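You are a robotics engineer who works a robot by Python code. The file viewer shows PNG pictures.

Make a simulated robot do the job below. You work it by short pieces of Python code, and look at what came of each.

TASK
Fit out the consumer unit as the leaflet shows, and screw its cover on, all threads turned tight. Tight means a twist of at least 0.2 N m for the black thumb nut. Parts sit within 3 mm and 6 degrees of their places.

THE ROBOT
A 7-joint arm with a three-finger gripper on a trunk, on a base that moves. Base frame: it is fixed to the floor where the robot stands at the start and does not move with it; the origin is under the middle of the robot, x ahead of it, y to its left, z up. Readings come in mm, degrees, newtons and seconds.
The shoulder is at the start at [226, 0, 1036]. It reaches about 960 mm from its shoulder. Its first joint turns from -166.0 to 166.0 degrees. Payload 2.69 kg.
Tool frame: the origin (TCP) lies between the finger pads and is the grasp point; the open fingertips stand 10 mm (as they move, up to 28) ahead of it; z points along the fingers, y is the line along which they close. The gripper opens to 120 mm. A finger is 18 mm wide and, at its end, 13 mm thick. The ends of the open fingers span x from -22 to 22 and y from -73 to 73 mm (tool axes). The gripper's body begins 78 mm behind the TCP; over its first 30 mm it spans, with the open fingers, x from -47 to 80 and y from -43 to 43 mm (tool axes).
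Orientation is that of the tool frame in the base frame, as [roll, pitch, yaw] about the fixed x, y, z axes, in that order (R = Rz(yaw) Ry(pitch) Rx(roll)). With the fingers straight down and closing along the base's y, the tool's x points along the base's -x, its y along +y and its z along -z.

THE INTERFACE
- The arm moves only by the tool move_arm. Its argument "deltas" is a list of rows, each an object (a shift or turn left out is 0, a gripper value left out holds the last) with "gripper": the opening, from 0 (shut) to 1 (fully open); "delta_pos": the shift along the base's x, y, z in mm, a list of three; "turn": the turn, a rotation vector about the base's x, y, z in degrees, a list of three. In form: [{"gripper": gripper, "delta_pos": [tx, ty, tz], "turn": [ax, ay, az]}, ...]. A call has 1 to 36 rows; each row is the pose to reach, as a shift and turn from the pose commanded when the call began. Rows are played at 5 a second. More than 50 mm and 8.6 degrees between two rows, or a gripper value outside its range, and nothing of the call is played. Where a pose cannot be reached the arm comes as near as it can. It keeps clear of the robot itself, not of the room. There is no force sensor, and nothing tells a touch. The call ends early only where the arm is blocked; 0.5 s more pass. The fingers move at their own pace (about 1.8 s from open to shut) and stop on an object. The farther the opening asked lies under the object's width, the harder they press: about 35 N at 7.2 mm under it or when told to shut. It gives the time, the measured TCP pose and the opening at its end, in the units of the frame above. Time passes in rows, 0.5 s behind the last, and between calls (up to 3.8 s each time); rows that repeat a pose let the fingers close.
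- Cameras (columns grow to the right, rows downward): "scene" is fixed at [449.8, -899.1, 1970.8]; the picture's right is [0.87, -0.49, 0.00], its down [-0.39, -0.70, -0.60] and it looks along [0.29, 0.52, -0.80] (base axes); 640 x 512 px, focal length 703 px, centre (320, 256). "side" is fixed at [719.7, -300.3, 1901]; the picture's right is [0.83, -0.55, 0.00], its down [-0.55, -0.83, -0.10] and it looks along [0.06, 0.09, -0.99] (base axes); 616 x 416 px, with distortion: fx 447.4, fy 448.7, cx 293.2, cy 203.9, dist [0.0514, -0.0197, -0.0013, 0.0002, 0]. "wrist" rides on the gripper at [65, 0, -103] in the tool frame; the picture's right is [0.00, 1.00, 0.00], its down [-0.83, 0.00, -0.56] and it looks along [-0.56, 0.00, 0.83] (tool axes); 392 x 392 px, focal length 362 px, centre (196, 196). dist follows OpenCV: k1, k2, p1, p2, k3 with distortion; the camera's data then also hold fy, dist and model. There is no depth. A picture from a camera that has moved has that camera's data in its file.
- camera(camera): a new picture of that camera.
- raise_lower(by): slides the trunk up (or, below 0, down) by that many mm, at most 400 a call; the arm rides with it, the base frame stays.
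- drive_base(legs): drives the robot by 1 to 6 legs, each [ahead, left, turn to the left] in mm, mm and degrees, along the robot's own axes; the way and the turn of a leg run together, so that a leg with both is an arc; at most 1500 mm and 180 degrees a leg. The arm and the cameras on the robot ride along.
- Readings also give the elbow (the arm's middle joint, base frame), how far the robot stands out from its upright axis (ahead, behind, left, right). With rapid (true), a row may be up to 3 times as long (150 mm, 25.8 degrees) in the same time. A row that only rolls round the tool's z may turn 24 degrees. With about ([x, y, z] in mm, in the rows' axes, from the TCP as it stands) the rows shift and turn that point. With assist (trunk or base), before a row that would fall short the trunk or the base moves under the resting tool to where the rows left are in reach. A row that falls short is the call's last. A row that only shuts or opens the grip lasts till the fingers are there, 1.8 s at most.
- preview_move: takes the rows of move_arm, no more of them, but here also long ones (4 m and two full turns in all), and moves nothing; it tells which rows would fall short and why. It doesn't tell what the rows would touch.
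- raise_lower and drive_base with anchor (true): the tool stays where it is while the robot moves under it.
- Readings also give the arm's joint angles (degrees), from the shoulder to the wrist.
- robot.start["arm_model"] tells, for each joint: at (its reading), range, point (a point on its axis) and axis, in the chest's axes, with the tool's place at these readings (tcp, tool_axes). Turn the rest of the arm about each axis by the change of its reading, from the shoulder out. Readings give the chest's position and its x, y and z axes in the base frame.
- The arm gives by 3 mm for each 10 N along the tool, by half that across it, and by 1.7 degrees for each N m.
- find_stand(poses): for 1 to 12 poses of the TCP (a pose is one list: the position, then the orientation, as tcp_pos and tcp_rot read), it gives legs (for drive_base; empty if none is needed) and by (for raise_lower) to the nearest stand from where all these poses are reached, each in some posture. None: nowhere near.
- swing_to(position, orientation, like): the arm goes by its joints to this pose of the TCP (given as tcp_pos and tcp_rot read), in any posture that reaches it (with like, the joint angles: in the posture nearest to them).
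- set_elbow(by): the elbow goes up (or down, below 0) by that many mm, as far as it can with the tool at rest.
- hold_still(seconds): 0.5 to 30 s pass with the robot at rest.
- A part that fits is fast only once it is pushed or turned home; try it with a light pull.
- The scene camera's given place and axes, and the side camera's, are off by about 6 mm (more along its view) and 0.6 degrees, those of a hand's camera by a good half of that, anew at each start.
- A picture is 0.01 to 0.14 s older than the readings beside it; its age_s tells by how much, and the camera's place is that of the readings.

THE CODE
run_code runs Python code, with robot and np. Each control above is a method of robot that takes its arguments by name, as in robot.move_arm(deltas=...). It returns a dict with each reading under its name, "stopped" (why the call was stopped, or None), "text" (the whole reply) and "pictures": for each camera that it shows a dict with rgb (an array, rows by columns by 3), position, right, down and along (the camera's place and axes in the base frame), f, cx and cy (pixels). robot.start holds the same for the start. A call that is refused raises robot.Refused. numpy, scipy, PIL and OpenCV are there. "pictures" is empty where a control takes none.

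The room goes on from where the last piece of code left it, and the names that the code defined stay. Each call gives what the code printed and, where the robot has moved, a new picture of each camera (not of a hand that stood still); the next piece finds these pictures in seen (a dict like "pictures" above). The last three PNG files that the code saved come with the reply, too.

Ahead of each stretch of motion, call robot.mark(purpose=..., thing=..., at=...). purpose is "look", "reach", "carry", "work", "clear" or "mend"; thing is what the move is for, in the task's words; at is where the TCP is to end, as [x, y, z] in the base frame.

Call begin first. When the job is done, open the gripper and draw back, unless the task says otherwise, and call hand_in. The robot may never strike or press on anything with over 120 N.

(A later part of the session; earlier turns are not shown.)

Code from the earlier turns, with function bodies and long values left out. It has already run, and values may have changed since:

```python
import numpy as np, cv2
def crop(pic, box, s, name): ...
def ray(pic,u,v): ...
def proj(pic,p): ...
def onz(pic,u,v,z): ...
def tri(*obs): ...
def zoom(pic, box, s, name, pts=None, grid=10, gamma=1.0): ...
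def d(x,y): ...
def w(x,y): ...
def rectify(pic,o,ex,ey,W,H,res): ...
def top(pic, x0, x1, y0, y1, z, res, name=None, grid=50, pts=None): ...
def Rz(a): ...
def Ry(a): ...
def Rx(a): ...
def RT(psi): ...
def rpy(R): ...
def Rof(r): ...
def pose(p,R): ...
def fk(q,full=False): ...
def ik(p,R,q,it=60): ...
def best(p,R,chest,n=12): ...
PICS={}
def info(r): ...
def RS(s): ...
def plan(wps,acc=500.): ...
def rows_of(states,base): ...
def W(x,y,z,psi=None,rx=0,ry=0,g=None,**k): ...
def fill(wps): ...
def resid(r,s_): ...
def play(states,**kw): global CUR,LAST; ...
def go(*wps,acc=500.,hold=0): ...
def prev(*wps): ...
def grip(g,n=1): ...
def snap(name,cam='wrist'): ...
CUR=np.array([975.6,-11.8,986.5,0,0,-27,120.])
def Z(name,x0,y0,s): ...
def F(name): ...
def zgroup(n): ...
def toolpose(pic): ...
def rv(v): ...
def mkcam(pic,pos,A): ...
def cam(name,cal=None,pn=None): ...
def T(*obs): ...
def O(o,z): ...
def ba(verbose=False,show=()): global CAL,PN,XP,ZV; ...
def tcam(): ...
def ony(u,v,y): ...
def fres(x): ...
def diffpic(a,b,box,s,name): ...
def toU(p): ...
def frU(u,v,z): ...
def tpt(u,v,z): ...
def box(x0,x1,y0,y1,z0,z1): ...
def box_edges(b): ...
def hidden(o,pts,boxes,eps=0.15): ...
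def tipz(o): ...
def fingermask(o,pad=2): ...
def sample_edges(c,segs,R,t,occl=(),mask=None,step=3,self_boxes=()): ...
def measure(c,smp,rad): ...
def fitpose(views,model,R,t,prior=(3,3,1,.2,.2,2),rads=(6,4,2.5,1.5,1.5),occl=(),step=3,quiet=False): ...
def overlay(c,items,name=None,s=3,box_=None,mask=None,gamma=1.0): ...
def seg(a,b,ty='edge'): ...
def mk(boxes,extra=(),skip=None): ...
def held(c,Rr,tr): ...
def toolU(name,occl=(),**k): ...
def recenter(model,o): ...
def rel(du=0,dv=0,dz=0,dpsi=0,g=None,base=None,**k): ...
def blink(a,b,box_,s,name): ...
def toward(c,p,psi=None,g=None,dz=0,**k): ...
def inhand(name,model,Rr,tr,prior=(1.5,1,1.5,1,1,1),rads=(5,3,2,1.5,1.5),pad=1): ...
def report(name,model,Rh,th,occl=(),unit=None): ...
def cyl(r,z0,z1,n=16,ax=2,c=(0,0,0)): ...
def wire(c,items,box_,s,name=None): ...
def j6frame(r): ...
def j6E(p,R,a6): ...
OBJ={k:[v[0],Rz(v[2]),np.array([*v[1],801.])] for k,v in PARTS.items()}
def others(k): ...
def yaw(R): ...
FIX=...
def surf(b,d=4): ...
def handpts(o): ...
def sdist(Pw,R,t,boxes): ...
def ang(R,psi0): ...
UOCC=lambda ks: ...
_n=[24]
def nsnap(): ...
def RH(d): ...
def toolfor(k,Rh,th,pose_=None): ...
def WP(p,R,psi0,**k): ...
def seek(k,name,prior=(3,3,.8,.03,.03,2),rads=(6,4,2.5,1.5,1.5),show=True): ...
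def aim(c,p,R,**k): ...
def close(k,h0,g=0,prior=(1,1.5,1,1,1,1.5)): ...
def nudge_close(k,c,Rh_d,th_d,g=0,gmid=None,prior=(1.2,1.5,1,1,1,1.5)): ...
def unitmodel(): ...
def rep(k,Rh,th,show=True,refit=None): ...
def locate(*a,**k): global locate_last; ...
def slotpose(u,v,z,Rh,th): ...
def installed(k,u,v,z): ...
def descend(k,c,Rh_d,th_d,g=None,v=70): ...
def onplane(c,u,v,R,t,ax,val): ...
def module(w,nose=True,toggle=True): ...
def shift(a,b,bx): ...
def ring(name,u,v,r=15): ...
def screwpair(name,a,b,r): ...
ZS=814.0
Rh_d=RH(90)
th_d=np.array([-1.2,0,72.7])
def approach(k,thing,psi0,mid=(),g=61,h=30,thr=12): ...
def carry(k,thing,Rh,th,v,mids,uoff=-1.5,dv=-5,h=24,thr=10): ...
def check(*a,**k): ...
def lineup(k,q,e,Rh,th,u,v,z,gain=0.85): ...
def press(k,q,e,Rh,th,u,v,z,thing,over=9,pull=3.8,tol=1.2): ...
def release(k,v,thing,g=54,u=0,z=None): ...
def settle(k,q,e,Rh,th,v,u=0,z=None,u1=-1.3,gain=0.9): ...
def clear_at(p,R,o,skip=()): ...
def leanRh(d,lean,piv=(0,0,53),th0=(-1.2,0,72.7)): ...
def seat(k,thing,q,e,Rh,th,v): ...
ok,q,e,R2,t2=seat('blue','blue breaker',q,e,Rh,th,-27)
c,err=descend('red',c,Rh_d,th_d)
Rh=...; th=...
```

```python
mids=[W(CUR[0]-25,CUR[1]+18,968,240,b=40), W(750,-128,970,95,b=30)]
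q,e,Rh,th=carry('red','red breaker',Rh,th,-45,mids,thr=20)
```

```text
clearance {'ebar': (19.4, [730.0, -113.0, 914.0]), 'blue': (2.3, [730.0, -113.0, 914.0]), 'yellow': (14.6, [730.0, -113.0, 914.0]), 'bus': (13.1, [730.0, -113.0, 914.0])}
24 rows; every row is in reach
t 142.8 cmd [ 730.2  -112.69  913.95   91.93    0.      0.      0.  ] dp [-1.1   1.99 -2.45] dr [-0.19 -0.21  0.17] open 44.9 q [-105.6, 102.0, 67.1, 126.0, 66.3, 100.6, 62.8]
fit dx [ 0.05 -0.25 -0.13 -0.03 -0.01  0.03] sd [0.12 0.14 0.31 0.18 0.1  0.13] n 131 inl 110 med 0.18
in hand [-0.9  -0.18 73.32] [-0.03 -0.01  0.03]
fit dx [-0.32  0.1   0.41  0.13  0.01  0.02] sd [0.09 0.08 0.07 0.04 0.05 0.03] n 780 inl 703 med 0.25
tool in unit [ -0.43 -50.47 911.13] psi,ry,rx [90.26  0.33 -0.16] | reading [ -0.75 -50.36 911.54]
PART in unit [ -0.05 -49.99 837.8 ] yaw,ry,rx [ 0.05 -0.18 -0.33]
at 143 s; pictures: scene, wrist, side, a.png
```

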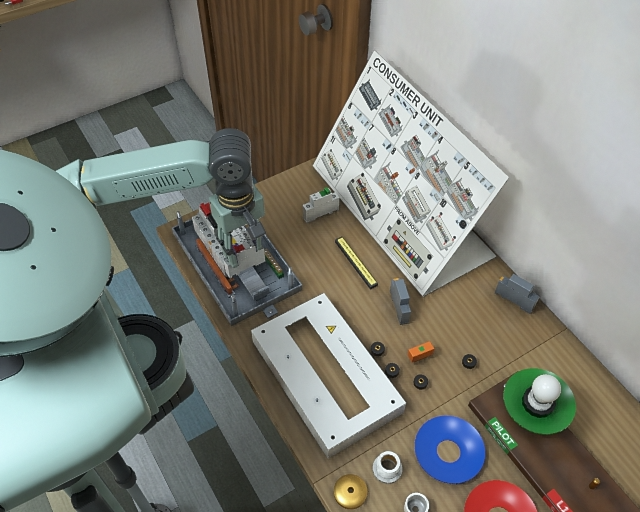

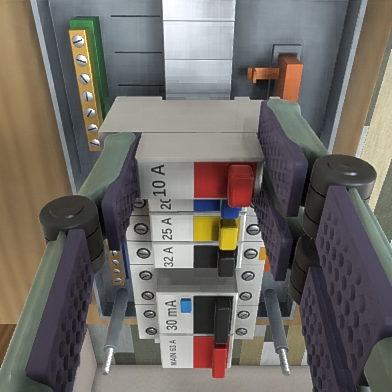

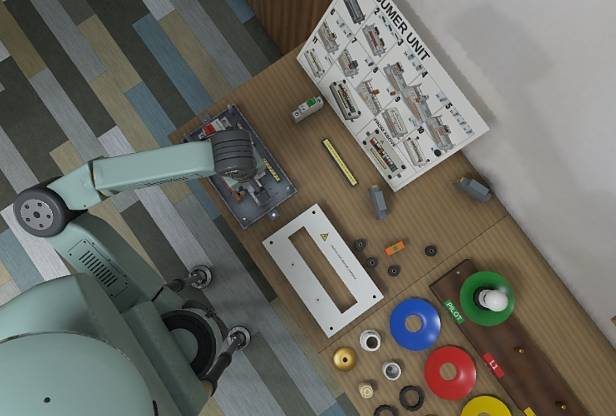

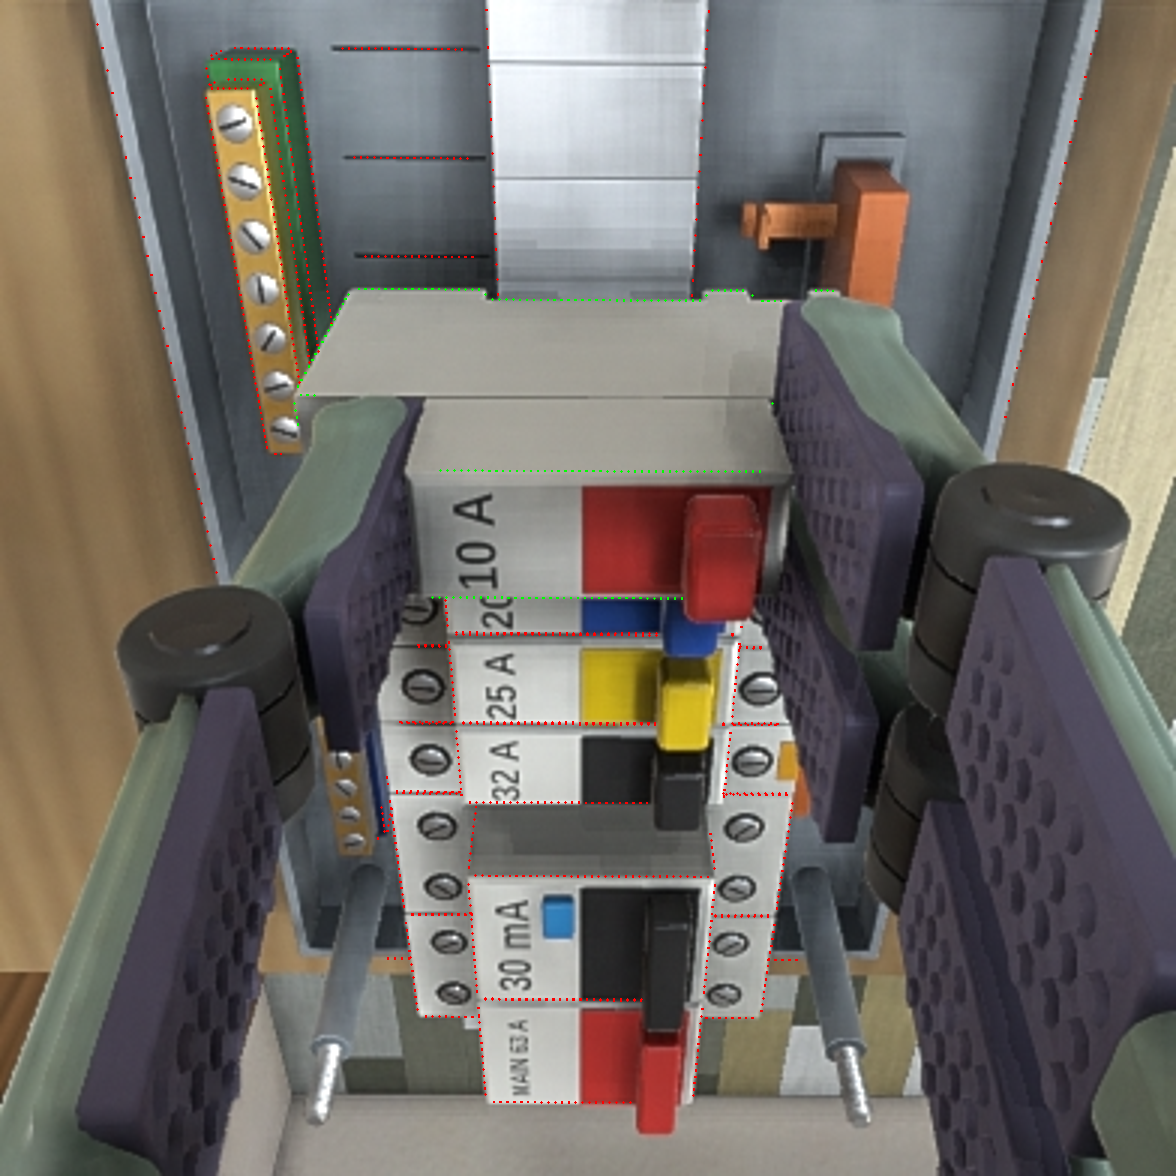

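```python
ok,q,e,R2,t2=seat('red','red breaker',q,e,Rh,th,-45); print(ok)
```

```text
t 143.8 cmd [ 729.89 -108.11  901.14   91.9     0.      0.      0.  ] dp [-0.89  1.81 -0.94] dr [-0.19 -0.21  0.2 ] open 44.9 q [-106.0, 101.0, 68.6, 126.4, 68.0, 100.0, 63.3]
fit dx [-0.27 -0.03  1.19  0.05  0.03  0.01] sd [0.08 0.07 0.06 0.04 0.05 0.03] n 808 inl 719 med 0.27
tool in unit [ -0.59 -45.99 899.18] psi,ry,rx [90.28  0.23 -0.18] | reading [ -0.86 -46.01 900.37]
PART in unit [ -0.17 -45.38 825.85] yaw,ry,rx [ 0.06 -0.2  -0.24]
t 145.1 cmd [ 730.05 -107.73  880.29   91.87    0.      0.      0.  ] dp [-0.85  0.43  7.31] dr [-0.2  -0.11  0.23] open 44.9 q [-106.0, 100.0, 70.2, 127.1, 69.7, 99.2, 63.3]
fit dx [-0.23 -0.08  0.48 -0.04 -0.07 -0.12] sd [0.12 0.14 0.33 0.24 0.11 0.14] n 128 inl 99 med 0.14
in hand [-1.13 -0.26 73.8 ] [-0.04 -0.07 -0.12]
fit dx [-0.01 -0.52  0.58  0.18  0.03 -0.05] sd [0.07 0.05 0.05 0.03 0.05 0.03] n 811 inl 707 med 0.27
tool in unit [ -0.37 -45.43 887.39] psi,ry,rx [90.27  0.39 -0.14] | reading [ -0.4  -45.94 887.97]
PART in unit [  0.06 -44.8  813.58] yaw,ry,rx [ 0.17 -0.1  -0.34]
t 145.9 cmd [ 730.05 -107.73  893.09   91.87    0.      0.      0.  ] dp [-0.75  0.33 -5.49] dr [-0.1  -0.1   0.23] open 44.9 q [-106.2, 100.1, 69.8, 127.3, 69.4, 99.3, 63.2]
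fit dx [ 0.02 -0.5   0.49  0.23  0.02 -0.03] sd [0.07 0.05 0.05 0.03 0.05 0.03] n 821 inl 703 med 0.28
tool in unit [ -0.3  -45.52 887.44] psi,ry,rx [90.25  0.38 -0.13] | reading [ -0.3  -46.02 887.94]
PART in unit [  0.12 -44.88 813.63] yaw,ry,rx [ 0.16 -0.1  -0.33]
rise under pull 0.05
True
at 146 s; pictures: scene, wrist, side, a.png
```

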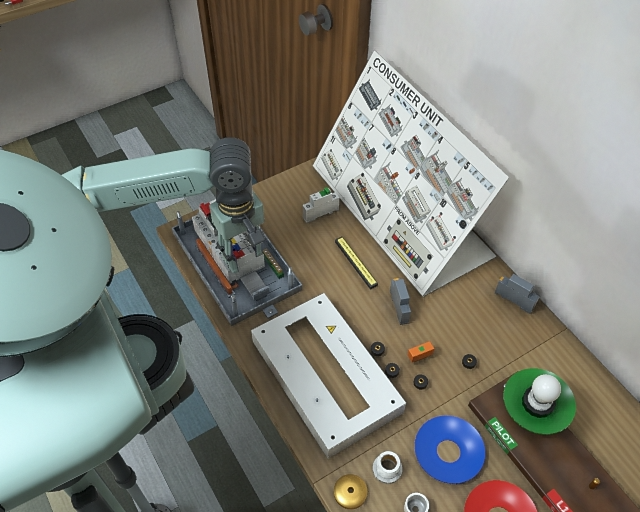

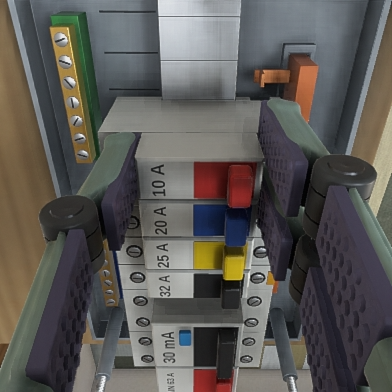

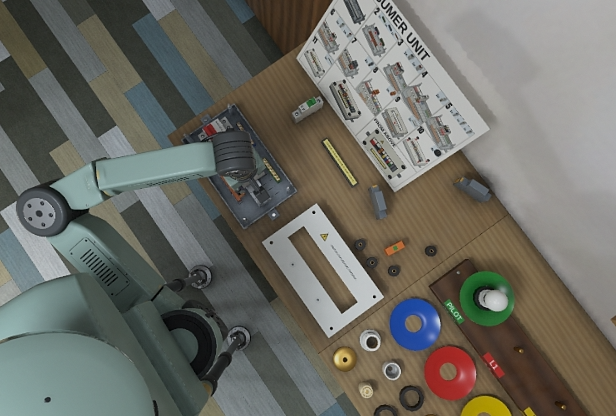

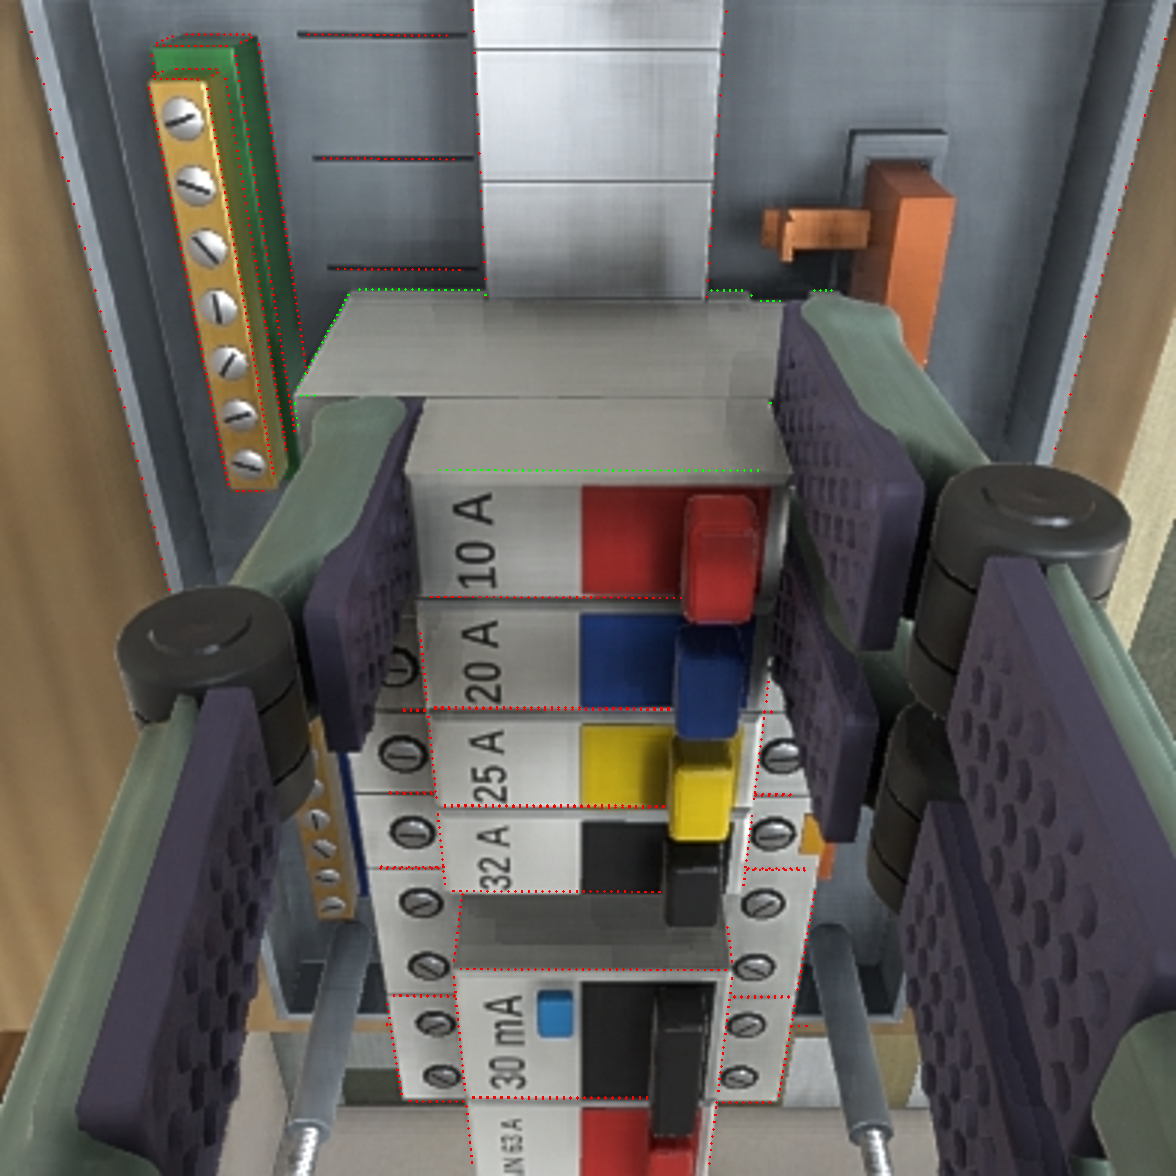

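```python
release('red',-45,'red breaker')
c=approach('green','green breaker',268,[rel(0,-2,50,b=30)],thr=25)
```

```text
t 146.6 cmd [ 730.05 -107.73  889.79   91.87    0.      0.     54.  ] dp [-0.55  0.73 -2.09] dr [-0.2  -0.01  0.33] open 54.3 q [-106.1, 100.0, 69.9, 127.2, 69.6, 99.2, 63.2]
[944.49 -36.15 873.54] (np.float64(268.2405243832415), np.float64(0.0003160310373056023), np.float64(-0.0003171538335895867))
clearance {'green': (13.4, [946.0, -37.0, 905.0]), 'yellow': (8.3, [730.0, -108.0, 890.0]), 'blue': (3.8, [730.0, -108.0, 890.0]), 'red': (3.9, [730.0, -108.0, 903.0])}
26 rows; every row is in reach
t 152.2 cmd [945.69 -37.15 904.74 268.24   0.    -0.    61.  ] dp [ 0.01  2.85 -1.34] dr [-0.09  0.2   0.16] open 60.4 q [-73.9, 111.1, 90.5, 80.5, 69.1, 93.2, -95.4]
fit dx [-0.94 -1.04  0.37  0.01 -0.   -0.09] sd [0.06 0.09 0.21 0.03 0.03 0.1 ] n 198 inl 187 med 0.21
green at [943.51 -38.39 801.21] yaw 178.2 in tool [ -3.66  -1.87 101.7 ]
at 152 s; pictures: scene, wrist, side, a.png
```

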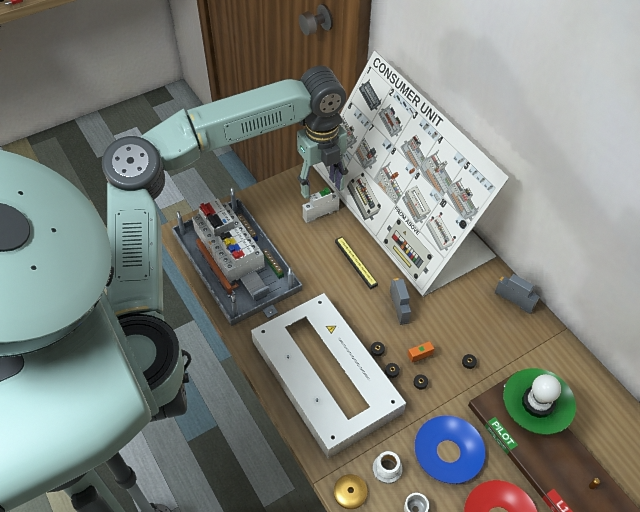

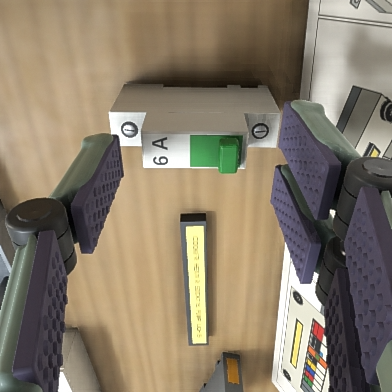

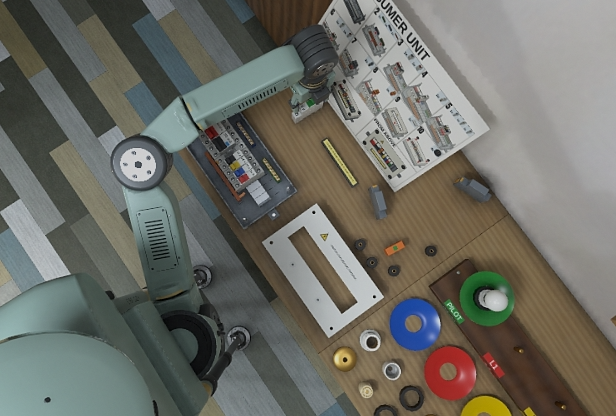

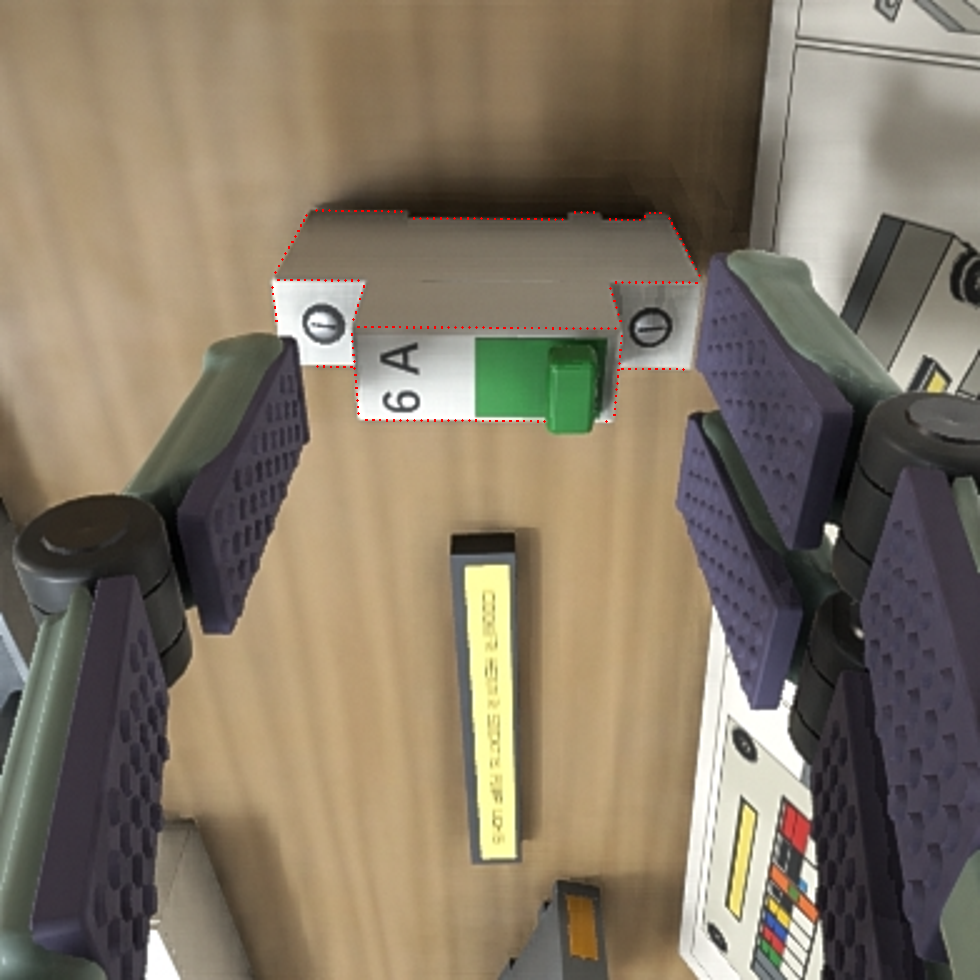

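```python
N_GREEN_HOVER='w%d'%_n[0]; snap('SG') if False else None
c,err=descend('green',c,Rh_d,th_d)
if np.abs(err).max()<2.5:
    Rh,th=nudge_close('green',c,Rh_d,th_d,gmid=55,prior=(1.2,1,1,.3,.3,.7))
```

```text
t 153.3 cmd [943.44 -39.66 875.74 267.91   0.01  -0.    61.  ] dp [-1.64  1.56 -4.14] dr [-0.01  0.2   0.39] open 60.4 q [-75.0, 109.2, 91.9, 83.9, 70.6, 90.4, -96.9]
fit dx [-0.22  0.64  0.75 -0.01  0.01 -0.94] sd [0.07 0.11 0.24 0.05 0.05 0.16] n 131 inl 94 med 0.28
green at [943.3  -37.74 801.96] yaw 177.2 in tool [-0.28  2.   69.66]
grasp error [ 0.92  2.   -3.04]
at 153 s; pictures: scene, wrist, side, a.png
```

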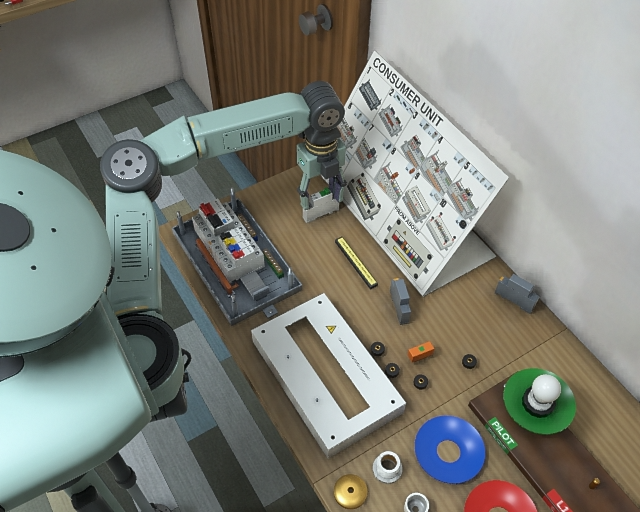

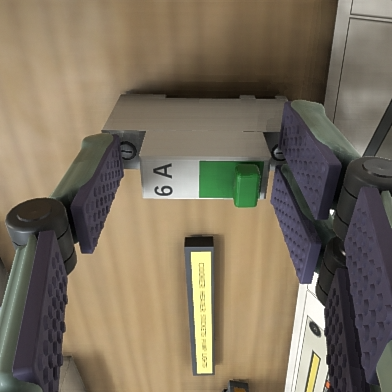

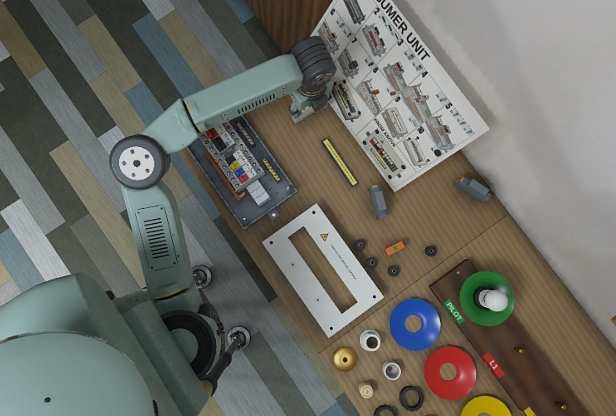

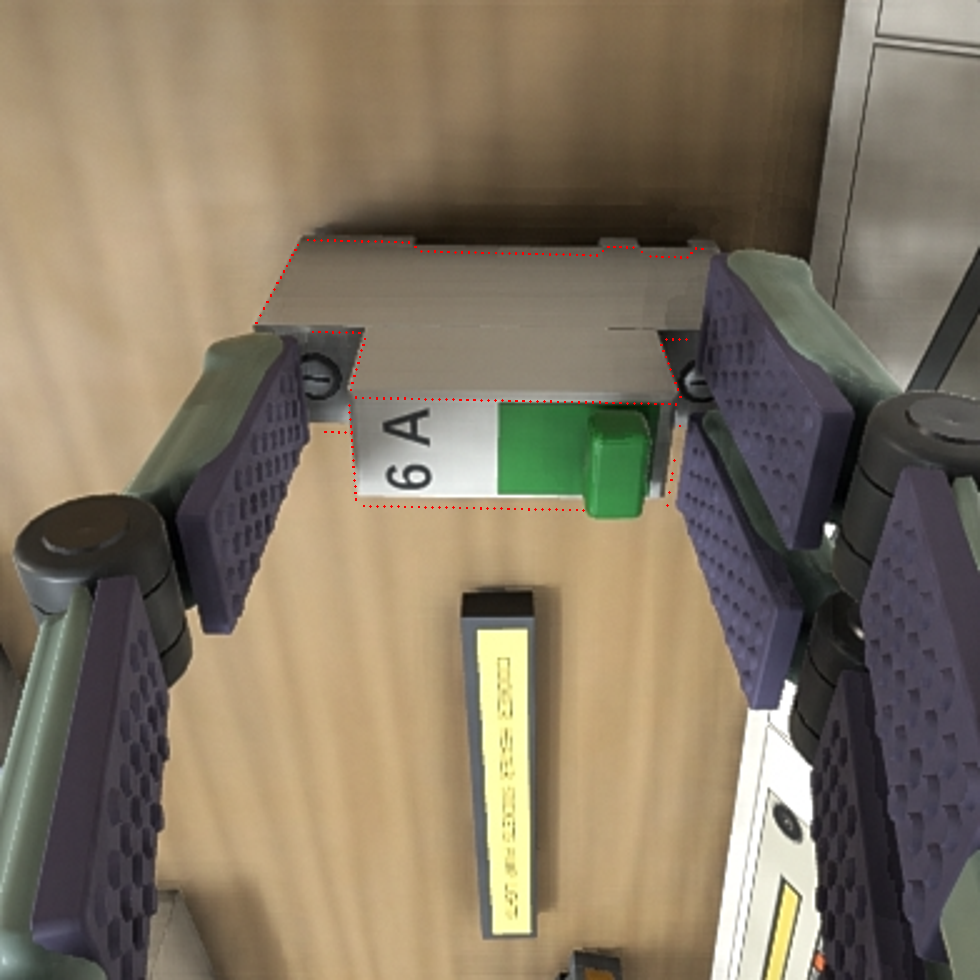

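```python
n='w%d'%_n[0]; c=cam(n)
OBJ['green'][1]=Rz(178.2); OBJ['green'][2]=c['p']+c['R']@np.array([0.3,2,71.5])
c=seek('green',n,prior=(2,2,2,.05,.05,1),rads=(5,4,3,2,1.5))
```

```text
fit dx [-0.25  0.17  0.1   0.06 -0.01 -0.32] sd [0.06 0.08 0.16 0.04 0.05 0.1 ] n 205 inl 183 med 0.19
green at [943.06 -36.99 800.22] yaw 177.9 in tool [ 0.46  1.74 71.4 ]
at 153 s; pictures: a.png
```

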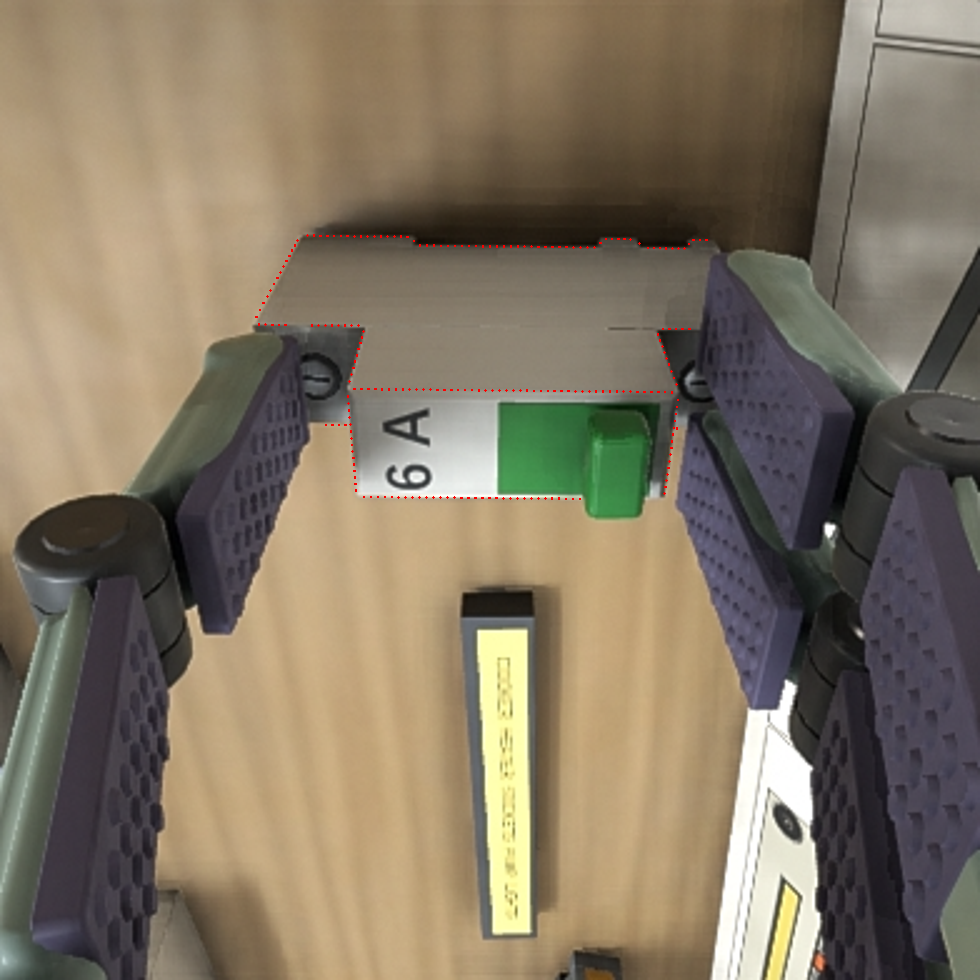

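```python
Rh,th=nudge_close('green',c,Rh_d,th_d,gmid=55,prior=(1.2,1,1,.3,.3,.7))
```

```text
t 154.4 cmd [944.98 -38.09 877.04 267.37   0.06  -0.01   0.  ] dp [-1.88  1.29 -2.54] dr [0.14 0.   0.43] open 44.7 q [-74.9, 109.3, 91.8, 83.5, 70.8, 90.4, -96.1]
fit dx [-0.31  0.5   0.6  -0.03 -0.23 -0.04] sd [0.14 0.17 0.37 0.25 0.11 0.17] n 127 inl 119 med 0.14
in hand [-1.51  0.1  73.3 ] [-0.03 -0.23 -0.04]
at 154 s; pictures: scene, wrist, side, a.png
```

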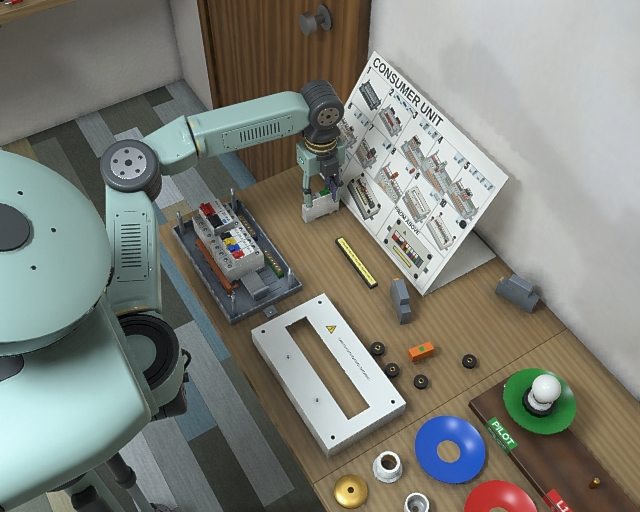

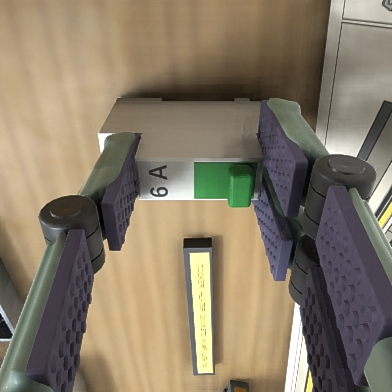

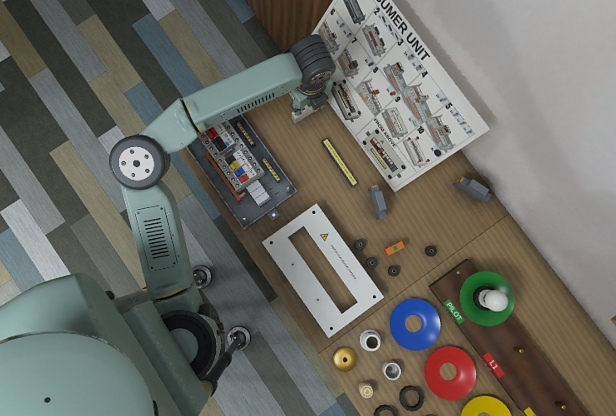

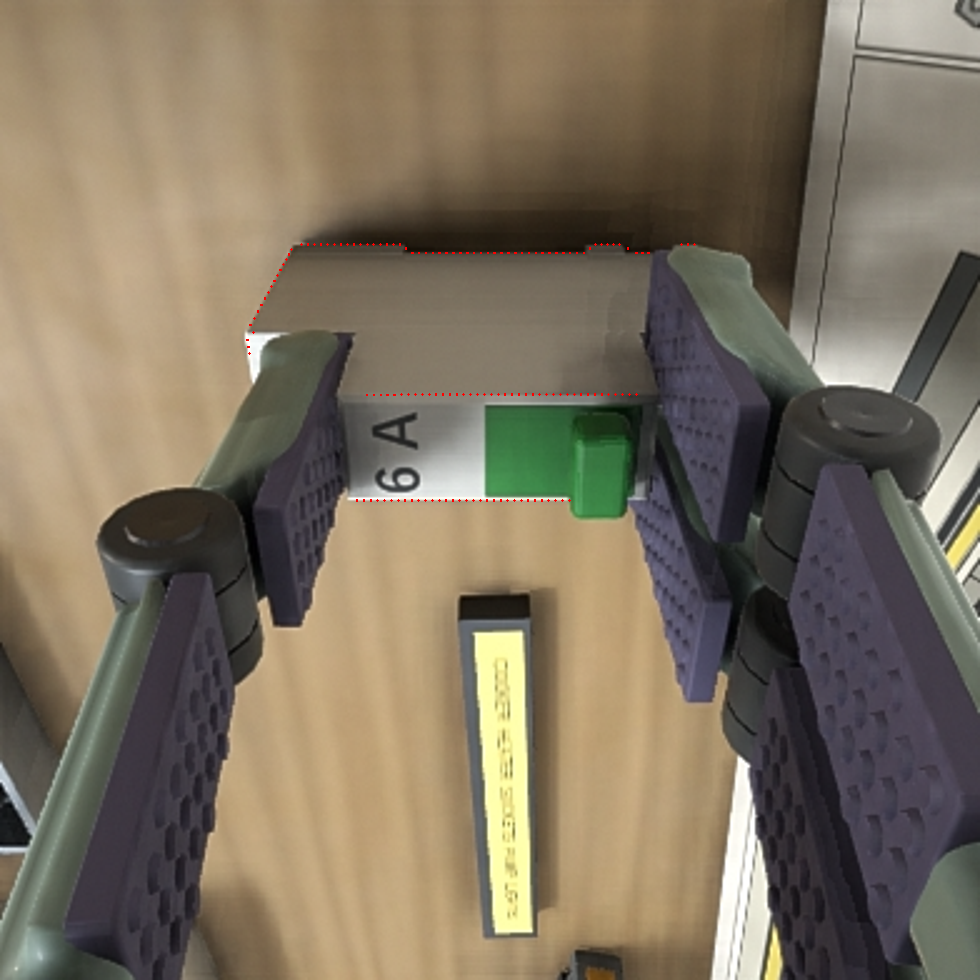

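```python
mids=[W(CUR[0]-20,CUR[1]-8,935,250,b=35), W(765,-124,960,95,b=30)]
q,e,Rh,th=carry('green','green breaker',Rh,th,-63,mids,thr=20)
```

```text
clearance {'leaflet': (15.7, [945.0, -38.0, 877.0]), 'blue': (14.7, [731.0, -131.0, 914.0]), 'red': (2.2, [731.0, -131.0, 914.0]), 'ebar': (19.4, [731.0, -131.0, 914.0]), 'bus': (13.1, [731.0, -131.0, 914.0])}
Traceback (most recent call last):
  File "code107", line 2, in <module>
    q,e,Rh,th=carry('green','green breaker',Rh,th,-63,mids,thr=20)
              ~~~~~^^^^^^^^^^^^^^^^^^^^^^^^^^^^^^^^^^^^^^^^^^^^^^^
  File "code83", line 11, in carry
    check(*wps,skip=('table',k),heldp=(OBJ[k][0],Rh,th),o=LAST['opening'],thr=thr); prev(*wps)
    ~~~~~^^^^^^^^^^^^^^^^^^^^^^^^^^^^^^^^^^^^^^^^^^^^^^^^^^^^^^^^^^^^^^^^^^^^^^^^^
  File "code84", line 21, in check
    k.setdefault('need',6); return _check(*a,**k)
                                   ~~~~~~^^^^^^^^
  File "code84", line 18, in check
    assert not bad, bad
           ^^^^^^^
AssertionError: {'red': (3.7, [749.0, -127.0, 950.0])}
at 154 s; pictures: none, as the robot has not moved
```

```python
mids=[W(CUR[0]-20,CUR[1]-8,935,250,b=35), W(760,-135,963,94,b=30)]
q,e,Rh,th=carry('green','green breaker',Rh,th,-63,mids,thr=20)
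```

```text
clearance {'leaflet': (15.7, [945.0, -38.0, 877.0]), 'blue': (14.7, [731.0, -131.0, 914.0]), 'red': (2.2, [731.0, -131.0, 914.0]), 'ebar': (19.4, [731.0, -131.0, 914.0]), 'bus': (13.1, [731.0, -131.0, 914.0])}
26 rows; every row is in reach
t 160.0 cmd [ 730.78 -130.92  913.81   91.71    0.      0.      0.  ] dp [ 0.22  0.02 -2.51] dr [-0.4   0.09  0.29] open 44.7 q [-105.5, 104.9, 67.6, 127.7, 63.9, 97.4, 61.0]
fit dx [ 0.   -0.2  -0.03 -0.04  0.04 -0.03] sd [0.12 0.13 0.31 0.17 0.1  0.13] n 116 inl 106 med 0.08
in hand [-1.51 -0.11 73.27] [-0.04  0.04 -0.03]
fit dx [ 0.43 -0.13  1.03  0.26  0.04  0.02] sd [0.09 0.07 0.07 0.03 0.05 0.03] n 765 inl 682 med 0.26
tool in unit [ -0.11 -69.62 910.55] psi,ry,rx [90.12  0.71 -0.02] | reading [  0.31 -69.76 911.58]
PART in unit [  0.02 -69.02 837.27] yaw,ry,rx [ 0.18  0.04 -0.51]
at 160 s; pictures: scene, wrist, side, a.png
```

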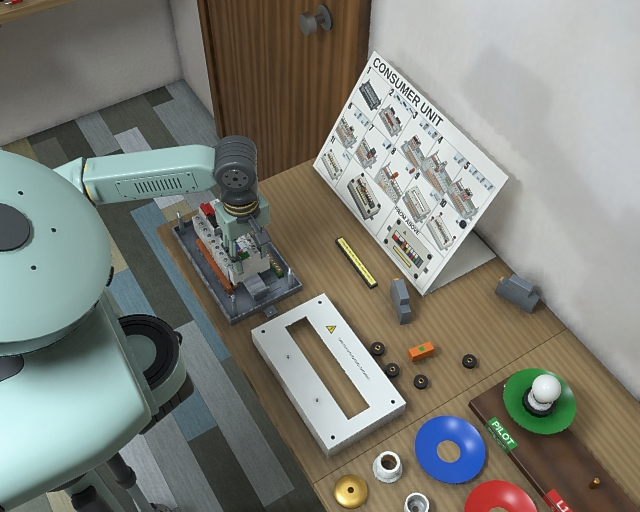

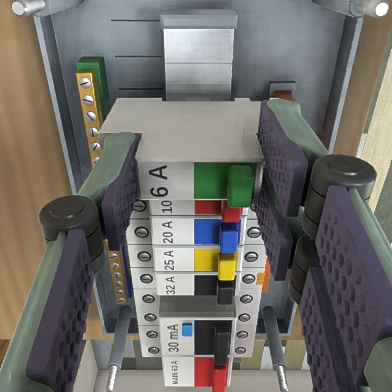

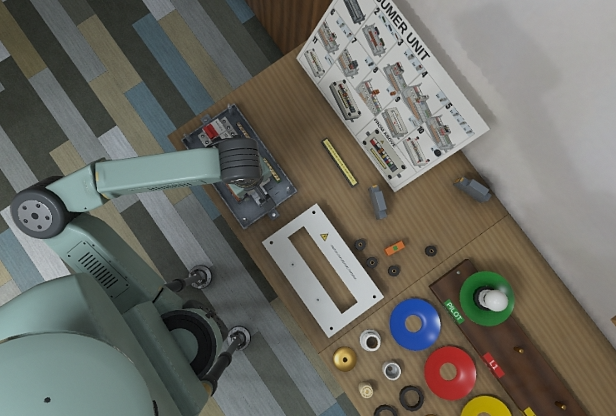

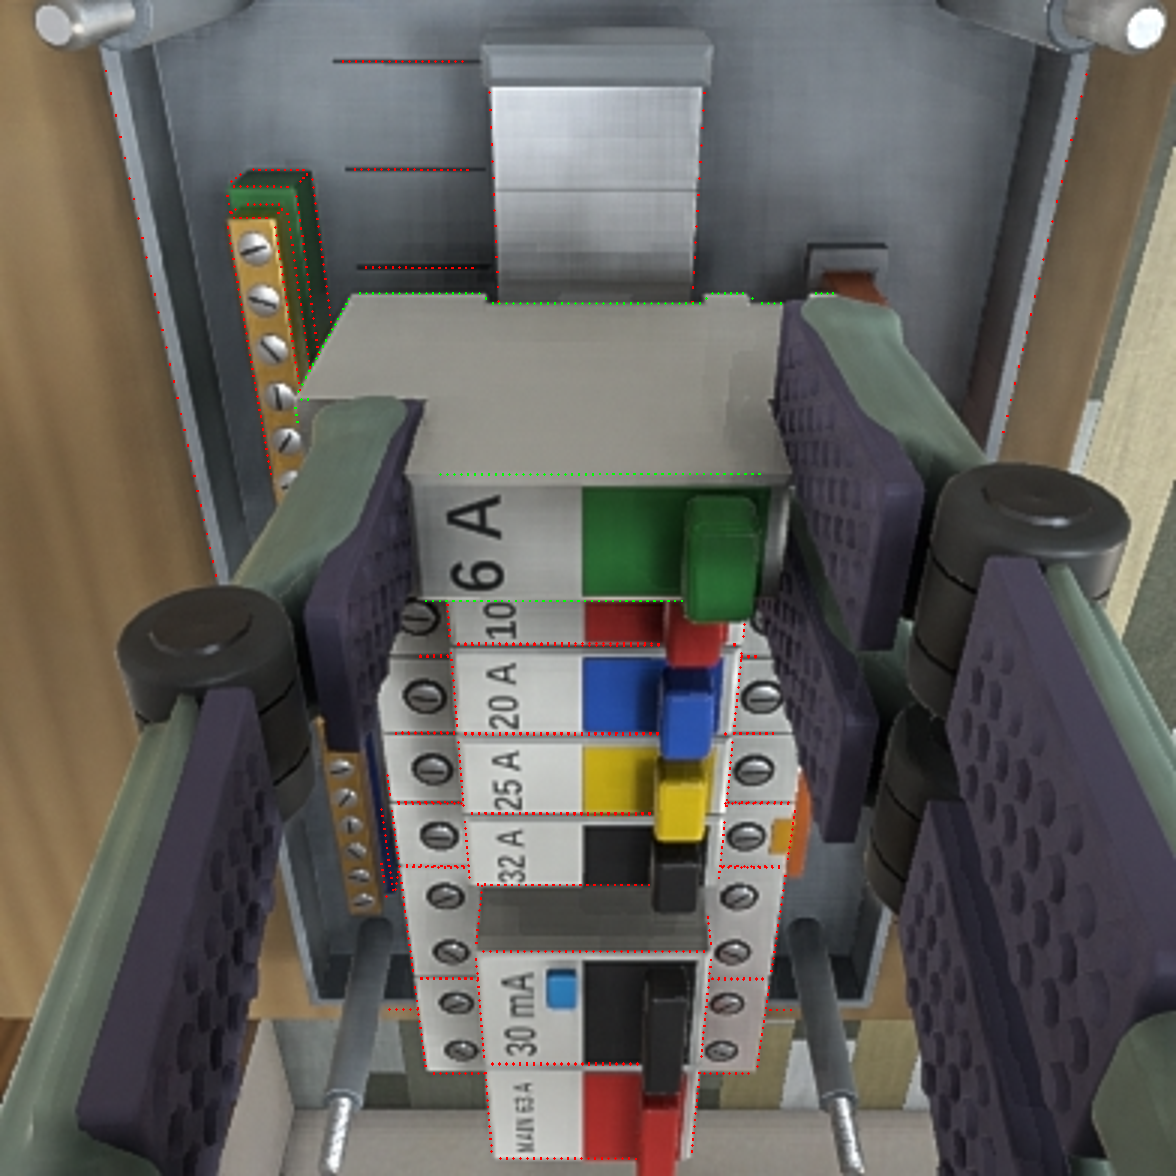

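```python
ok,q,e,R2,t2=seat('green','green breaker',q,e,Rh,th,-63); print(ok)
```

```text
t 161.1 cmd [ 730.36 -125.31  901.54   91.6     0.      0.      0.  ] dp [-0.56  0.21 -0.14] dr [-0.29 -0.41  0.4 ] open 44.7 q [-106.1, 104.0, 68.9, 128.2, 65.8, 96.8, 61.7]
fit dx [ 0.35 -0.8   1.12  0.09  0.05  0.02] sd [0.08 0.06 0.06 0.03 0.05 0.03] n 798 inl 698 med 0.28
tool in unit [ -0.63 -63.33 899.66] psi,ry,rx [90.07  0.34 -0.36] | reading [ -0.31 -64.13 900.78]
PART in unit [ -0.06 -62.26 826.38] yaw,ry,rx [ 0.13 -0.3  -0.15]
t 162.3 cmd [ 730.44 -126.05  880.16   91.54    0.      0.      0.  ] dp [-0.64  0.45  8.04] dr [-0.39 -0.41  0.46] open 44.7 q [-106.0, 103.0, 70.7, 129.0, 67.4, 95.9, 61.5]
fit dx [-0.14  0.    0.46 -0.18  0.08  0.03] sd [0.12 0.13 0.31 0.23 0.1  0.14] n 119 inl 113 med 0.13
in hand [-1.64 -0.11 73.73] [-0.18  0.08  0.03]
fit dx [-0.38 -0.68  0.76  0.1   0.06 -0.03] sd [0.07 0.05 0.06 0.03 0.05 0.03] n 795 inl 714 med 0.29
tool in unit [ -0.42 -63.83 887.31] psi,ry,rx [90.15  0.51 -0.39] | reading [ -0.82 -64.5  888.07]
PART in unit [  0.19 -62.84 813.57] yaw,ry,rx [ 0.19 -0.15 -0.4 ]
t 163.1 cmd [ 730.44 -126.05  892.96   91.54    0.      0.      0.  ] dp [-0.64  0.45 -4.76] dr [-0.39 -0.41  0.46] open 44.7 q [-106.2, 103.1, 70.3, 129.2, 67.2, 96.0, 61.4]
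fit dx [-0.37 -0.68  0.74  0.09  0.06 -0.03] sd [0.07 0.05 0.06 0.03 0.05 0.03] n 795 inl 711 med 0.29
tool in unit [ -0.43 -63.84 887.32] psi,ry,rx [90.15  0.51 -0.39] | reading [ -0.82 -64.51 888.06]
PART in unit [  0.18 -62.85 813.58] yaw,ry,rx [ 0.19 -0.15 -0.4 ]
rise under pull 0.01
True
at 163 s; pictures: scene, wrist, side, a.png
```

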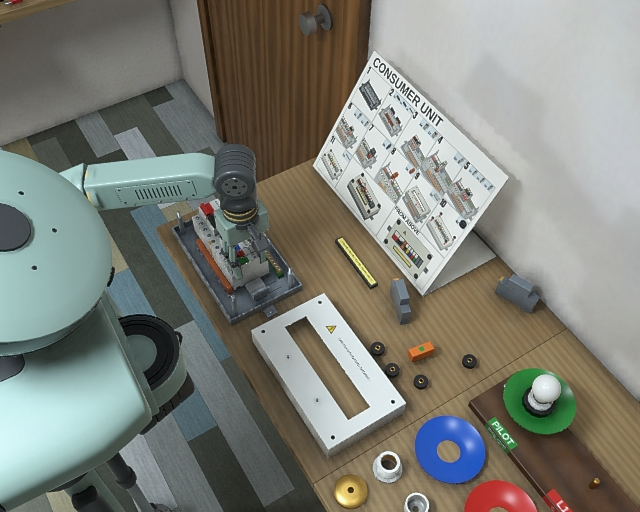

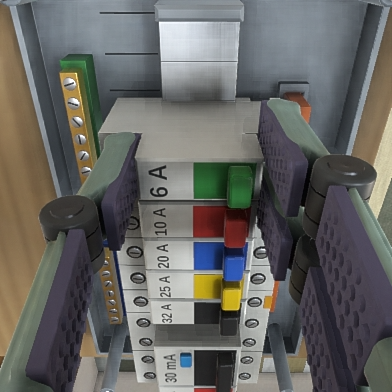

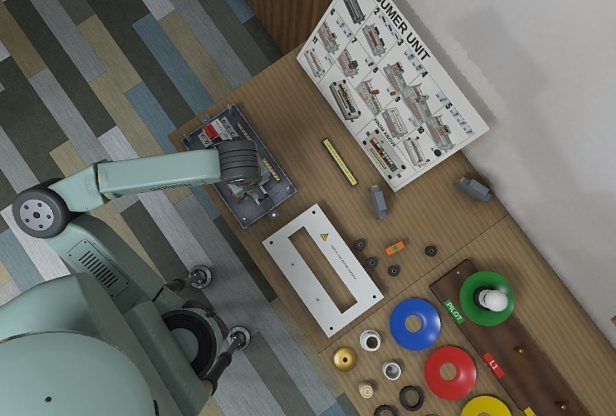

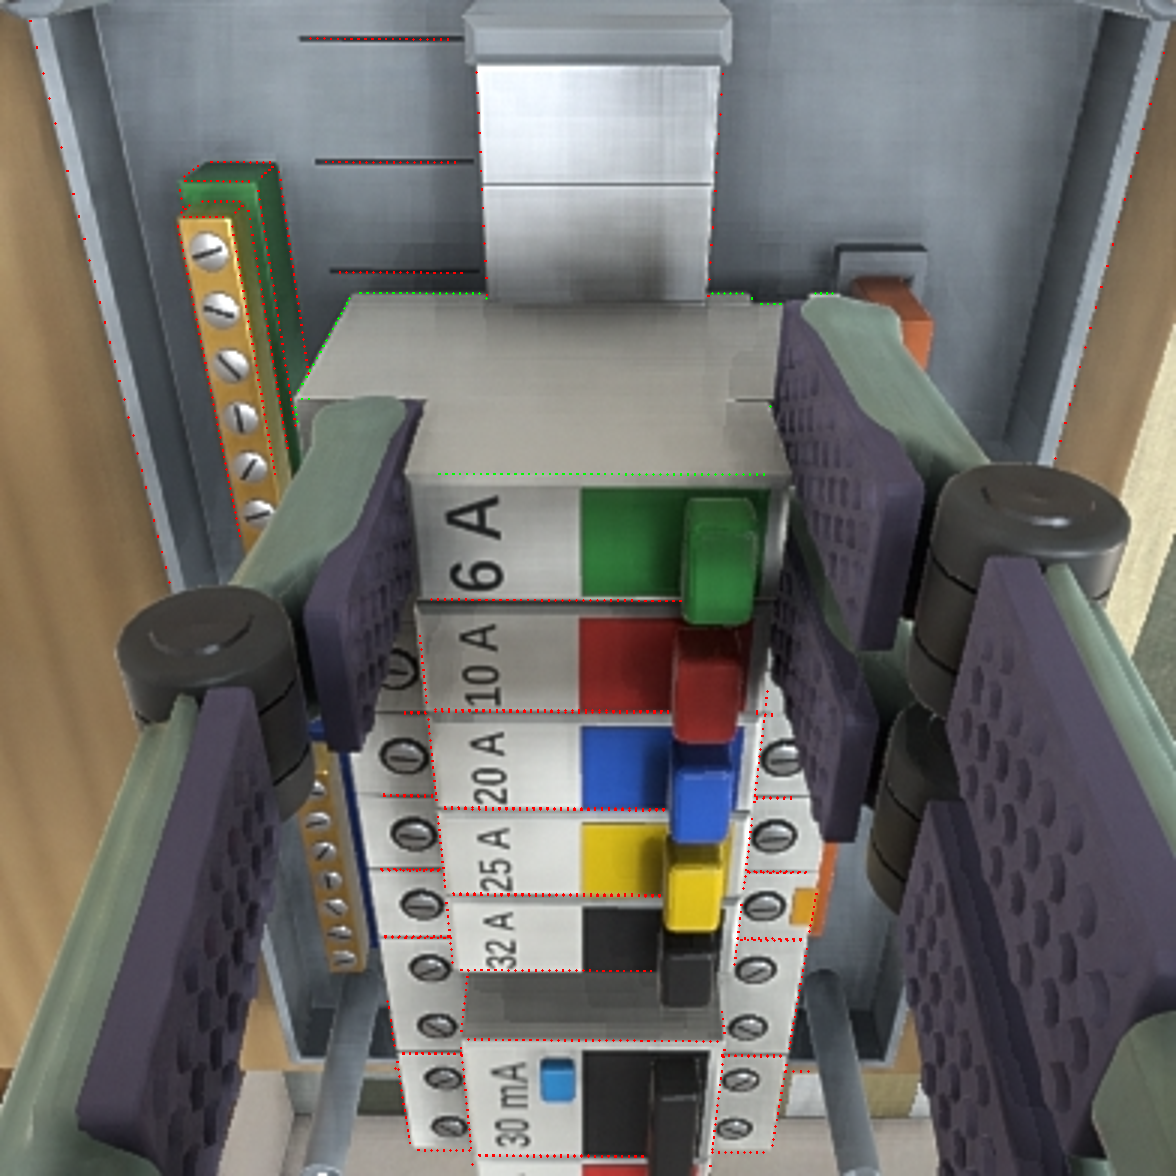

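```python
print(FIX['wall'])
for lean in (0,10,15,20,25):
    Rh_,th_=leanRh(90,lean,th0=(-0.5,0,73.5)); pg,Rg_=toolfor('blank2',Rh_,th_)
    print(lean,pg,np.round(ang(Rg_,20),1),'z',Rg_[:,2],[clear_at(pg+np.array([0,0,h]),Rg_,61,('table',)) for h in (0,30,60)])
    pg,Rg_=slotpose(0,-81,ZS,Rh_,th_); print('   slot',clear_at(pg,Rg_,45,('table','green')),clear_at(pg,Rg_,54,('table','green')))
# wall check in pictures
cS=cam('S0') if 'S0' in PICS else None
print([k for k in PICS if not k.startswith('w')])
```

```text
(array([[ 1.  , -0.03,  0.  ],
       [ 0.03,  1.  ,  0.  ],
       [ 0.  ,  0.  ,  1.  ]]), array([1210., -320.,    0.]), [array([[   0., -800.,    0.],
       [  50.,  800., 2500.]])])
0 [1165.79 -422.97  874.4 ] [22.3  0.  -0. ] z [ 0.  0. -1.] [{'wall': -2.2, 'blank2': 5.1}, {'wall': -2.2, 'blank2': 16.2}, {'wall': -2.2}]
   slot {'unit': 24.7, 'blue': 23.7, 'red': 5.7} {'unit': 20.9, 'blue': 24.1, 'red': 7.2}
10 [1162.5  -424.32  874.  ] [22.6  3.8 -9.2] z [ 0.16  0.07 -0.98] [{'wall': 17.2, 'blank2': 3.5}, {'wall': 17.2, 'blank2': 14.7}, {'wall': 17.2}]
   slot {'unit': 23.8, 'blue': 22.8, 'red': 4.8} {'unit': 19.9, 'blue': 23.3, 'red': 6.7}
15 [1160.89 -424.98  873.57] [ 23.    5.8 -13.9] z [ 0.24  0.1  -0.97] [{'wall': 23.2, 'blank2': 2.7}, {'wall': 23.2, 'blank2': 13.7}, {'wall': 23.2}]
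   slot {'unit': 23.3, 'blue': 22.6, 'red': 4.6} {'unit': 19.2, 'blue': 23.2, 'red': 6.6}
20 [1159.33 -425.62  872.99] [ 23.6   7.9 -18.4] z [ 0.32  0.13 -0.94] [{'wall': 23.0, 'blank2': 1.8}, {'wall': 23.0, 'blank2': 12.8}, {'wall': 23.0}]
   slot {'unit': 22.7, 'blue': 22.7, 'red': 4.7} {'unit': 18.5, 'blue': 23.3, 'red': 6.6}
25 [1157.81 -426.24  872.27] [ 24.4  10.  -23. ] z [ 0.39  0.16 -0.91] [{'wall': 22.8, 'blank2': 0.7}, {'wall': 22.8, 'blank2': 11.7}, {'wall': 22.8}]
   slot {'unit': 22.0, 'blue': 22.8, 'red': 4.8} {'unit': 17.8, 'blue': 23.5, 'red': 6.8}
['S0', 'D0', 'S1', 'D1', 'S2']
at 163 s; pictures: none, as the robot has not moved
```

```python
release('green',-63,'green breaker')
Rh_d,th_d=leanRh(90,13,th0=(-0.5,0,73.5))
c=approach('blank2','grey blank',22,[rel(0,-2,50,b=30),W(1030,-420,940,45,2,-5,b=70)],thr=30)
```

```text
t 163.9 cmd [ 730.44 -126.05  889.66   91.54    0.      0.     54.  ] dp [-3.34  1.75 -1.46] dr [-0.01  0.3   0.46] open 54.1 q [-106.1, 103.2, 70.5, 129.2, 67.3, 96.3, 61.4]
[1161.53 -424.72  873.76] (np.float64(22.84279518317885), np.float64(5.009885469776613), np.float64(-12.011347767821649))
clearance {'wall': (28.1, [1156.0, -428.0, 904.0]), 'green': (4.1, [730.0, -127.0, 903.0]), 'yellow': (25.8, [730.0, -126.0, 890.0]), 'blue': (8.5, [730.0, -126.0, 890.0]), 'red': (4.0, [730.0, -127.0, 903.0]), 'blank2': (14.9, [1156.0, -428.0, 904.0])}
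15 rows; every row is in reach
t 167.3 cmd [1156.49 -428.28  904.2    22.84    5.01  -12.01   61.  ] dp [-0.19  3.18 -0.3 ] dr [-0.19  0.46  0.18] open 61.3 q [-17.8, 105.6, 91.2, 53.0, 87.5, 91.7, 122.5]
fit dx [ 1.81  0.32  0.62 -0.01  0.02 -0.28] sd [0.11 0.06 0.18 0.03 0.03 0.12] n 245 inl 208 med 0.37
blank2 at [1168.06 -422.46  801.52] yaw -68.0 in tool [ 11.2   -2.32 102.65]
at 167 s; pictures: scene, wrist, side, a.png
```

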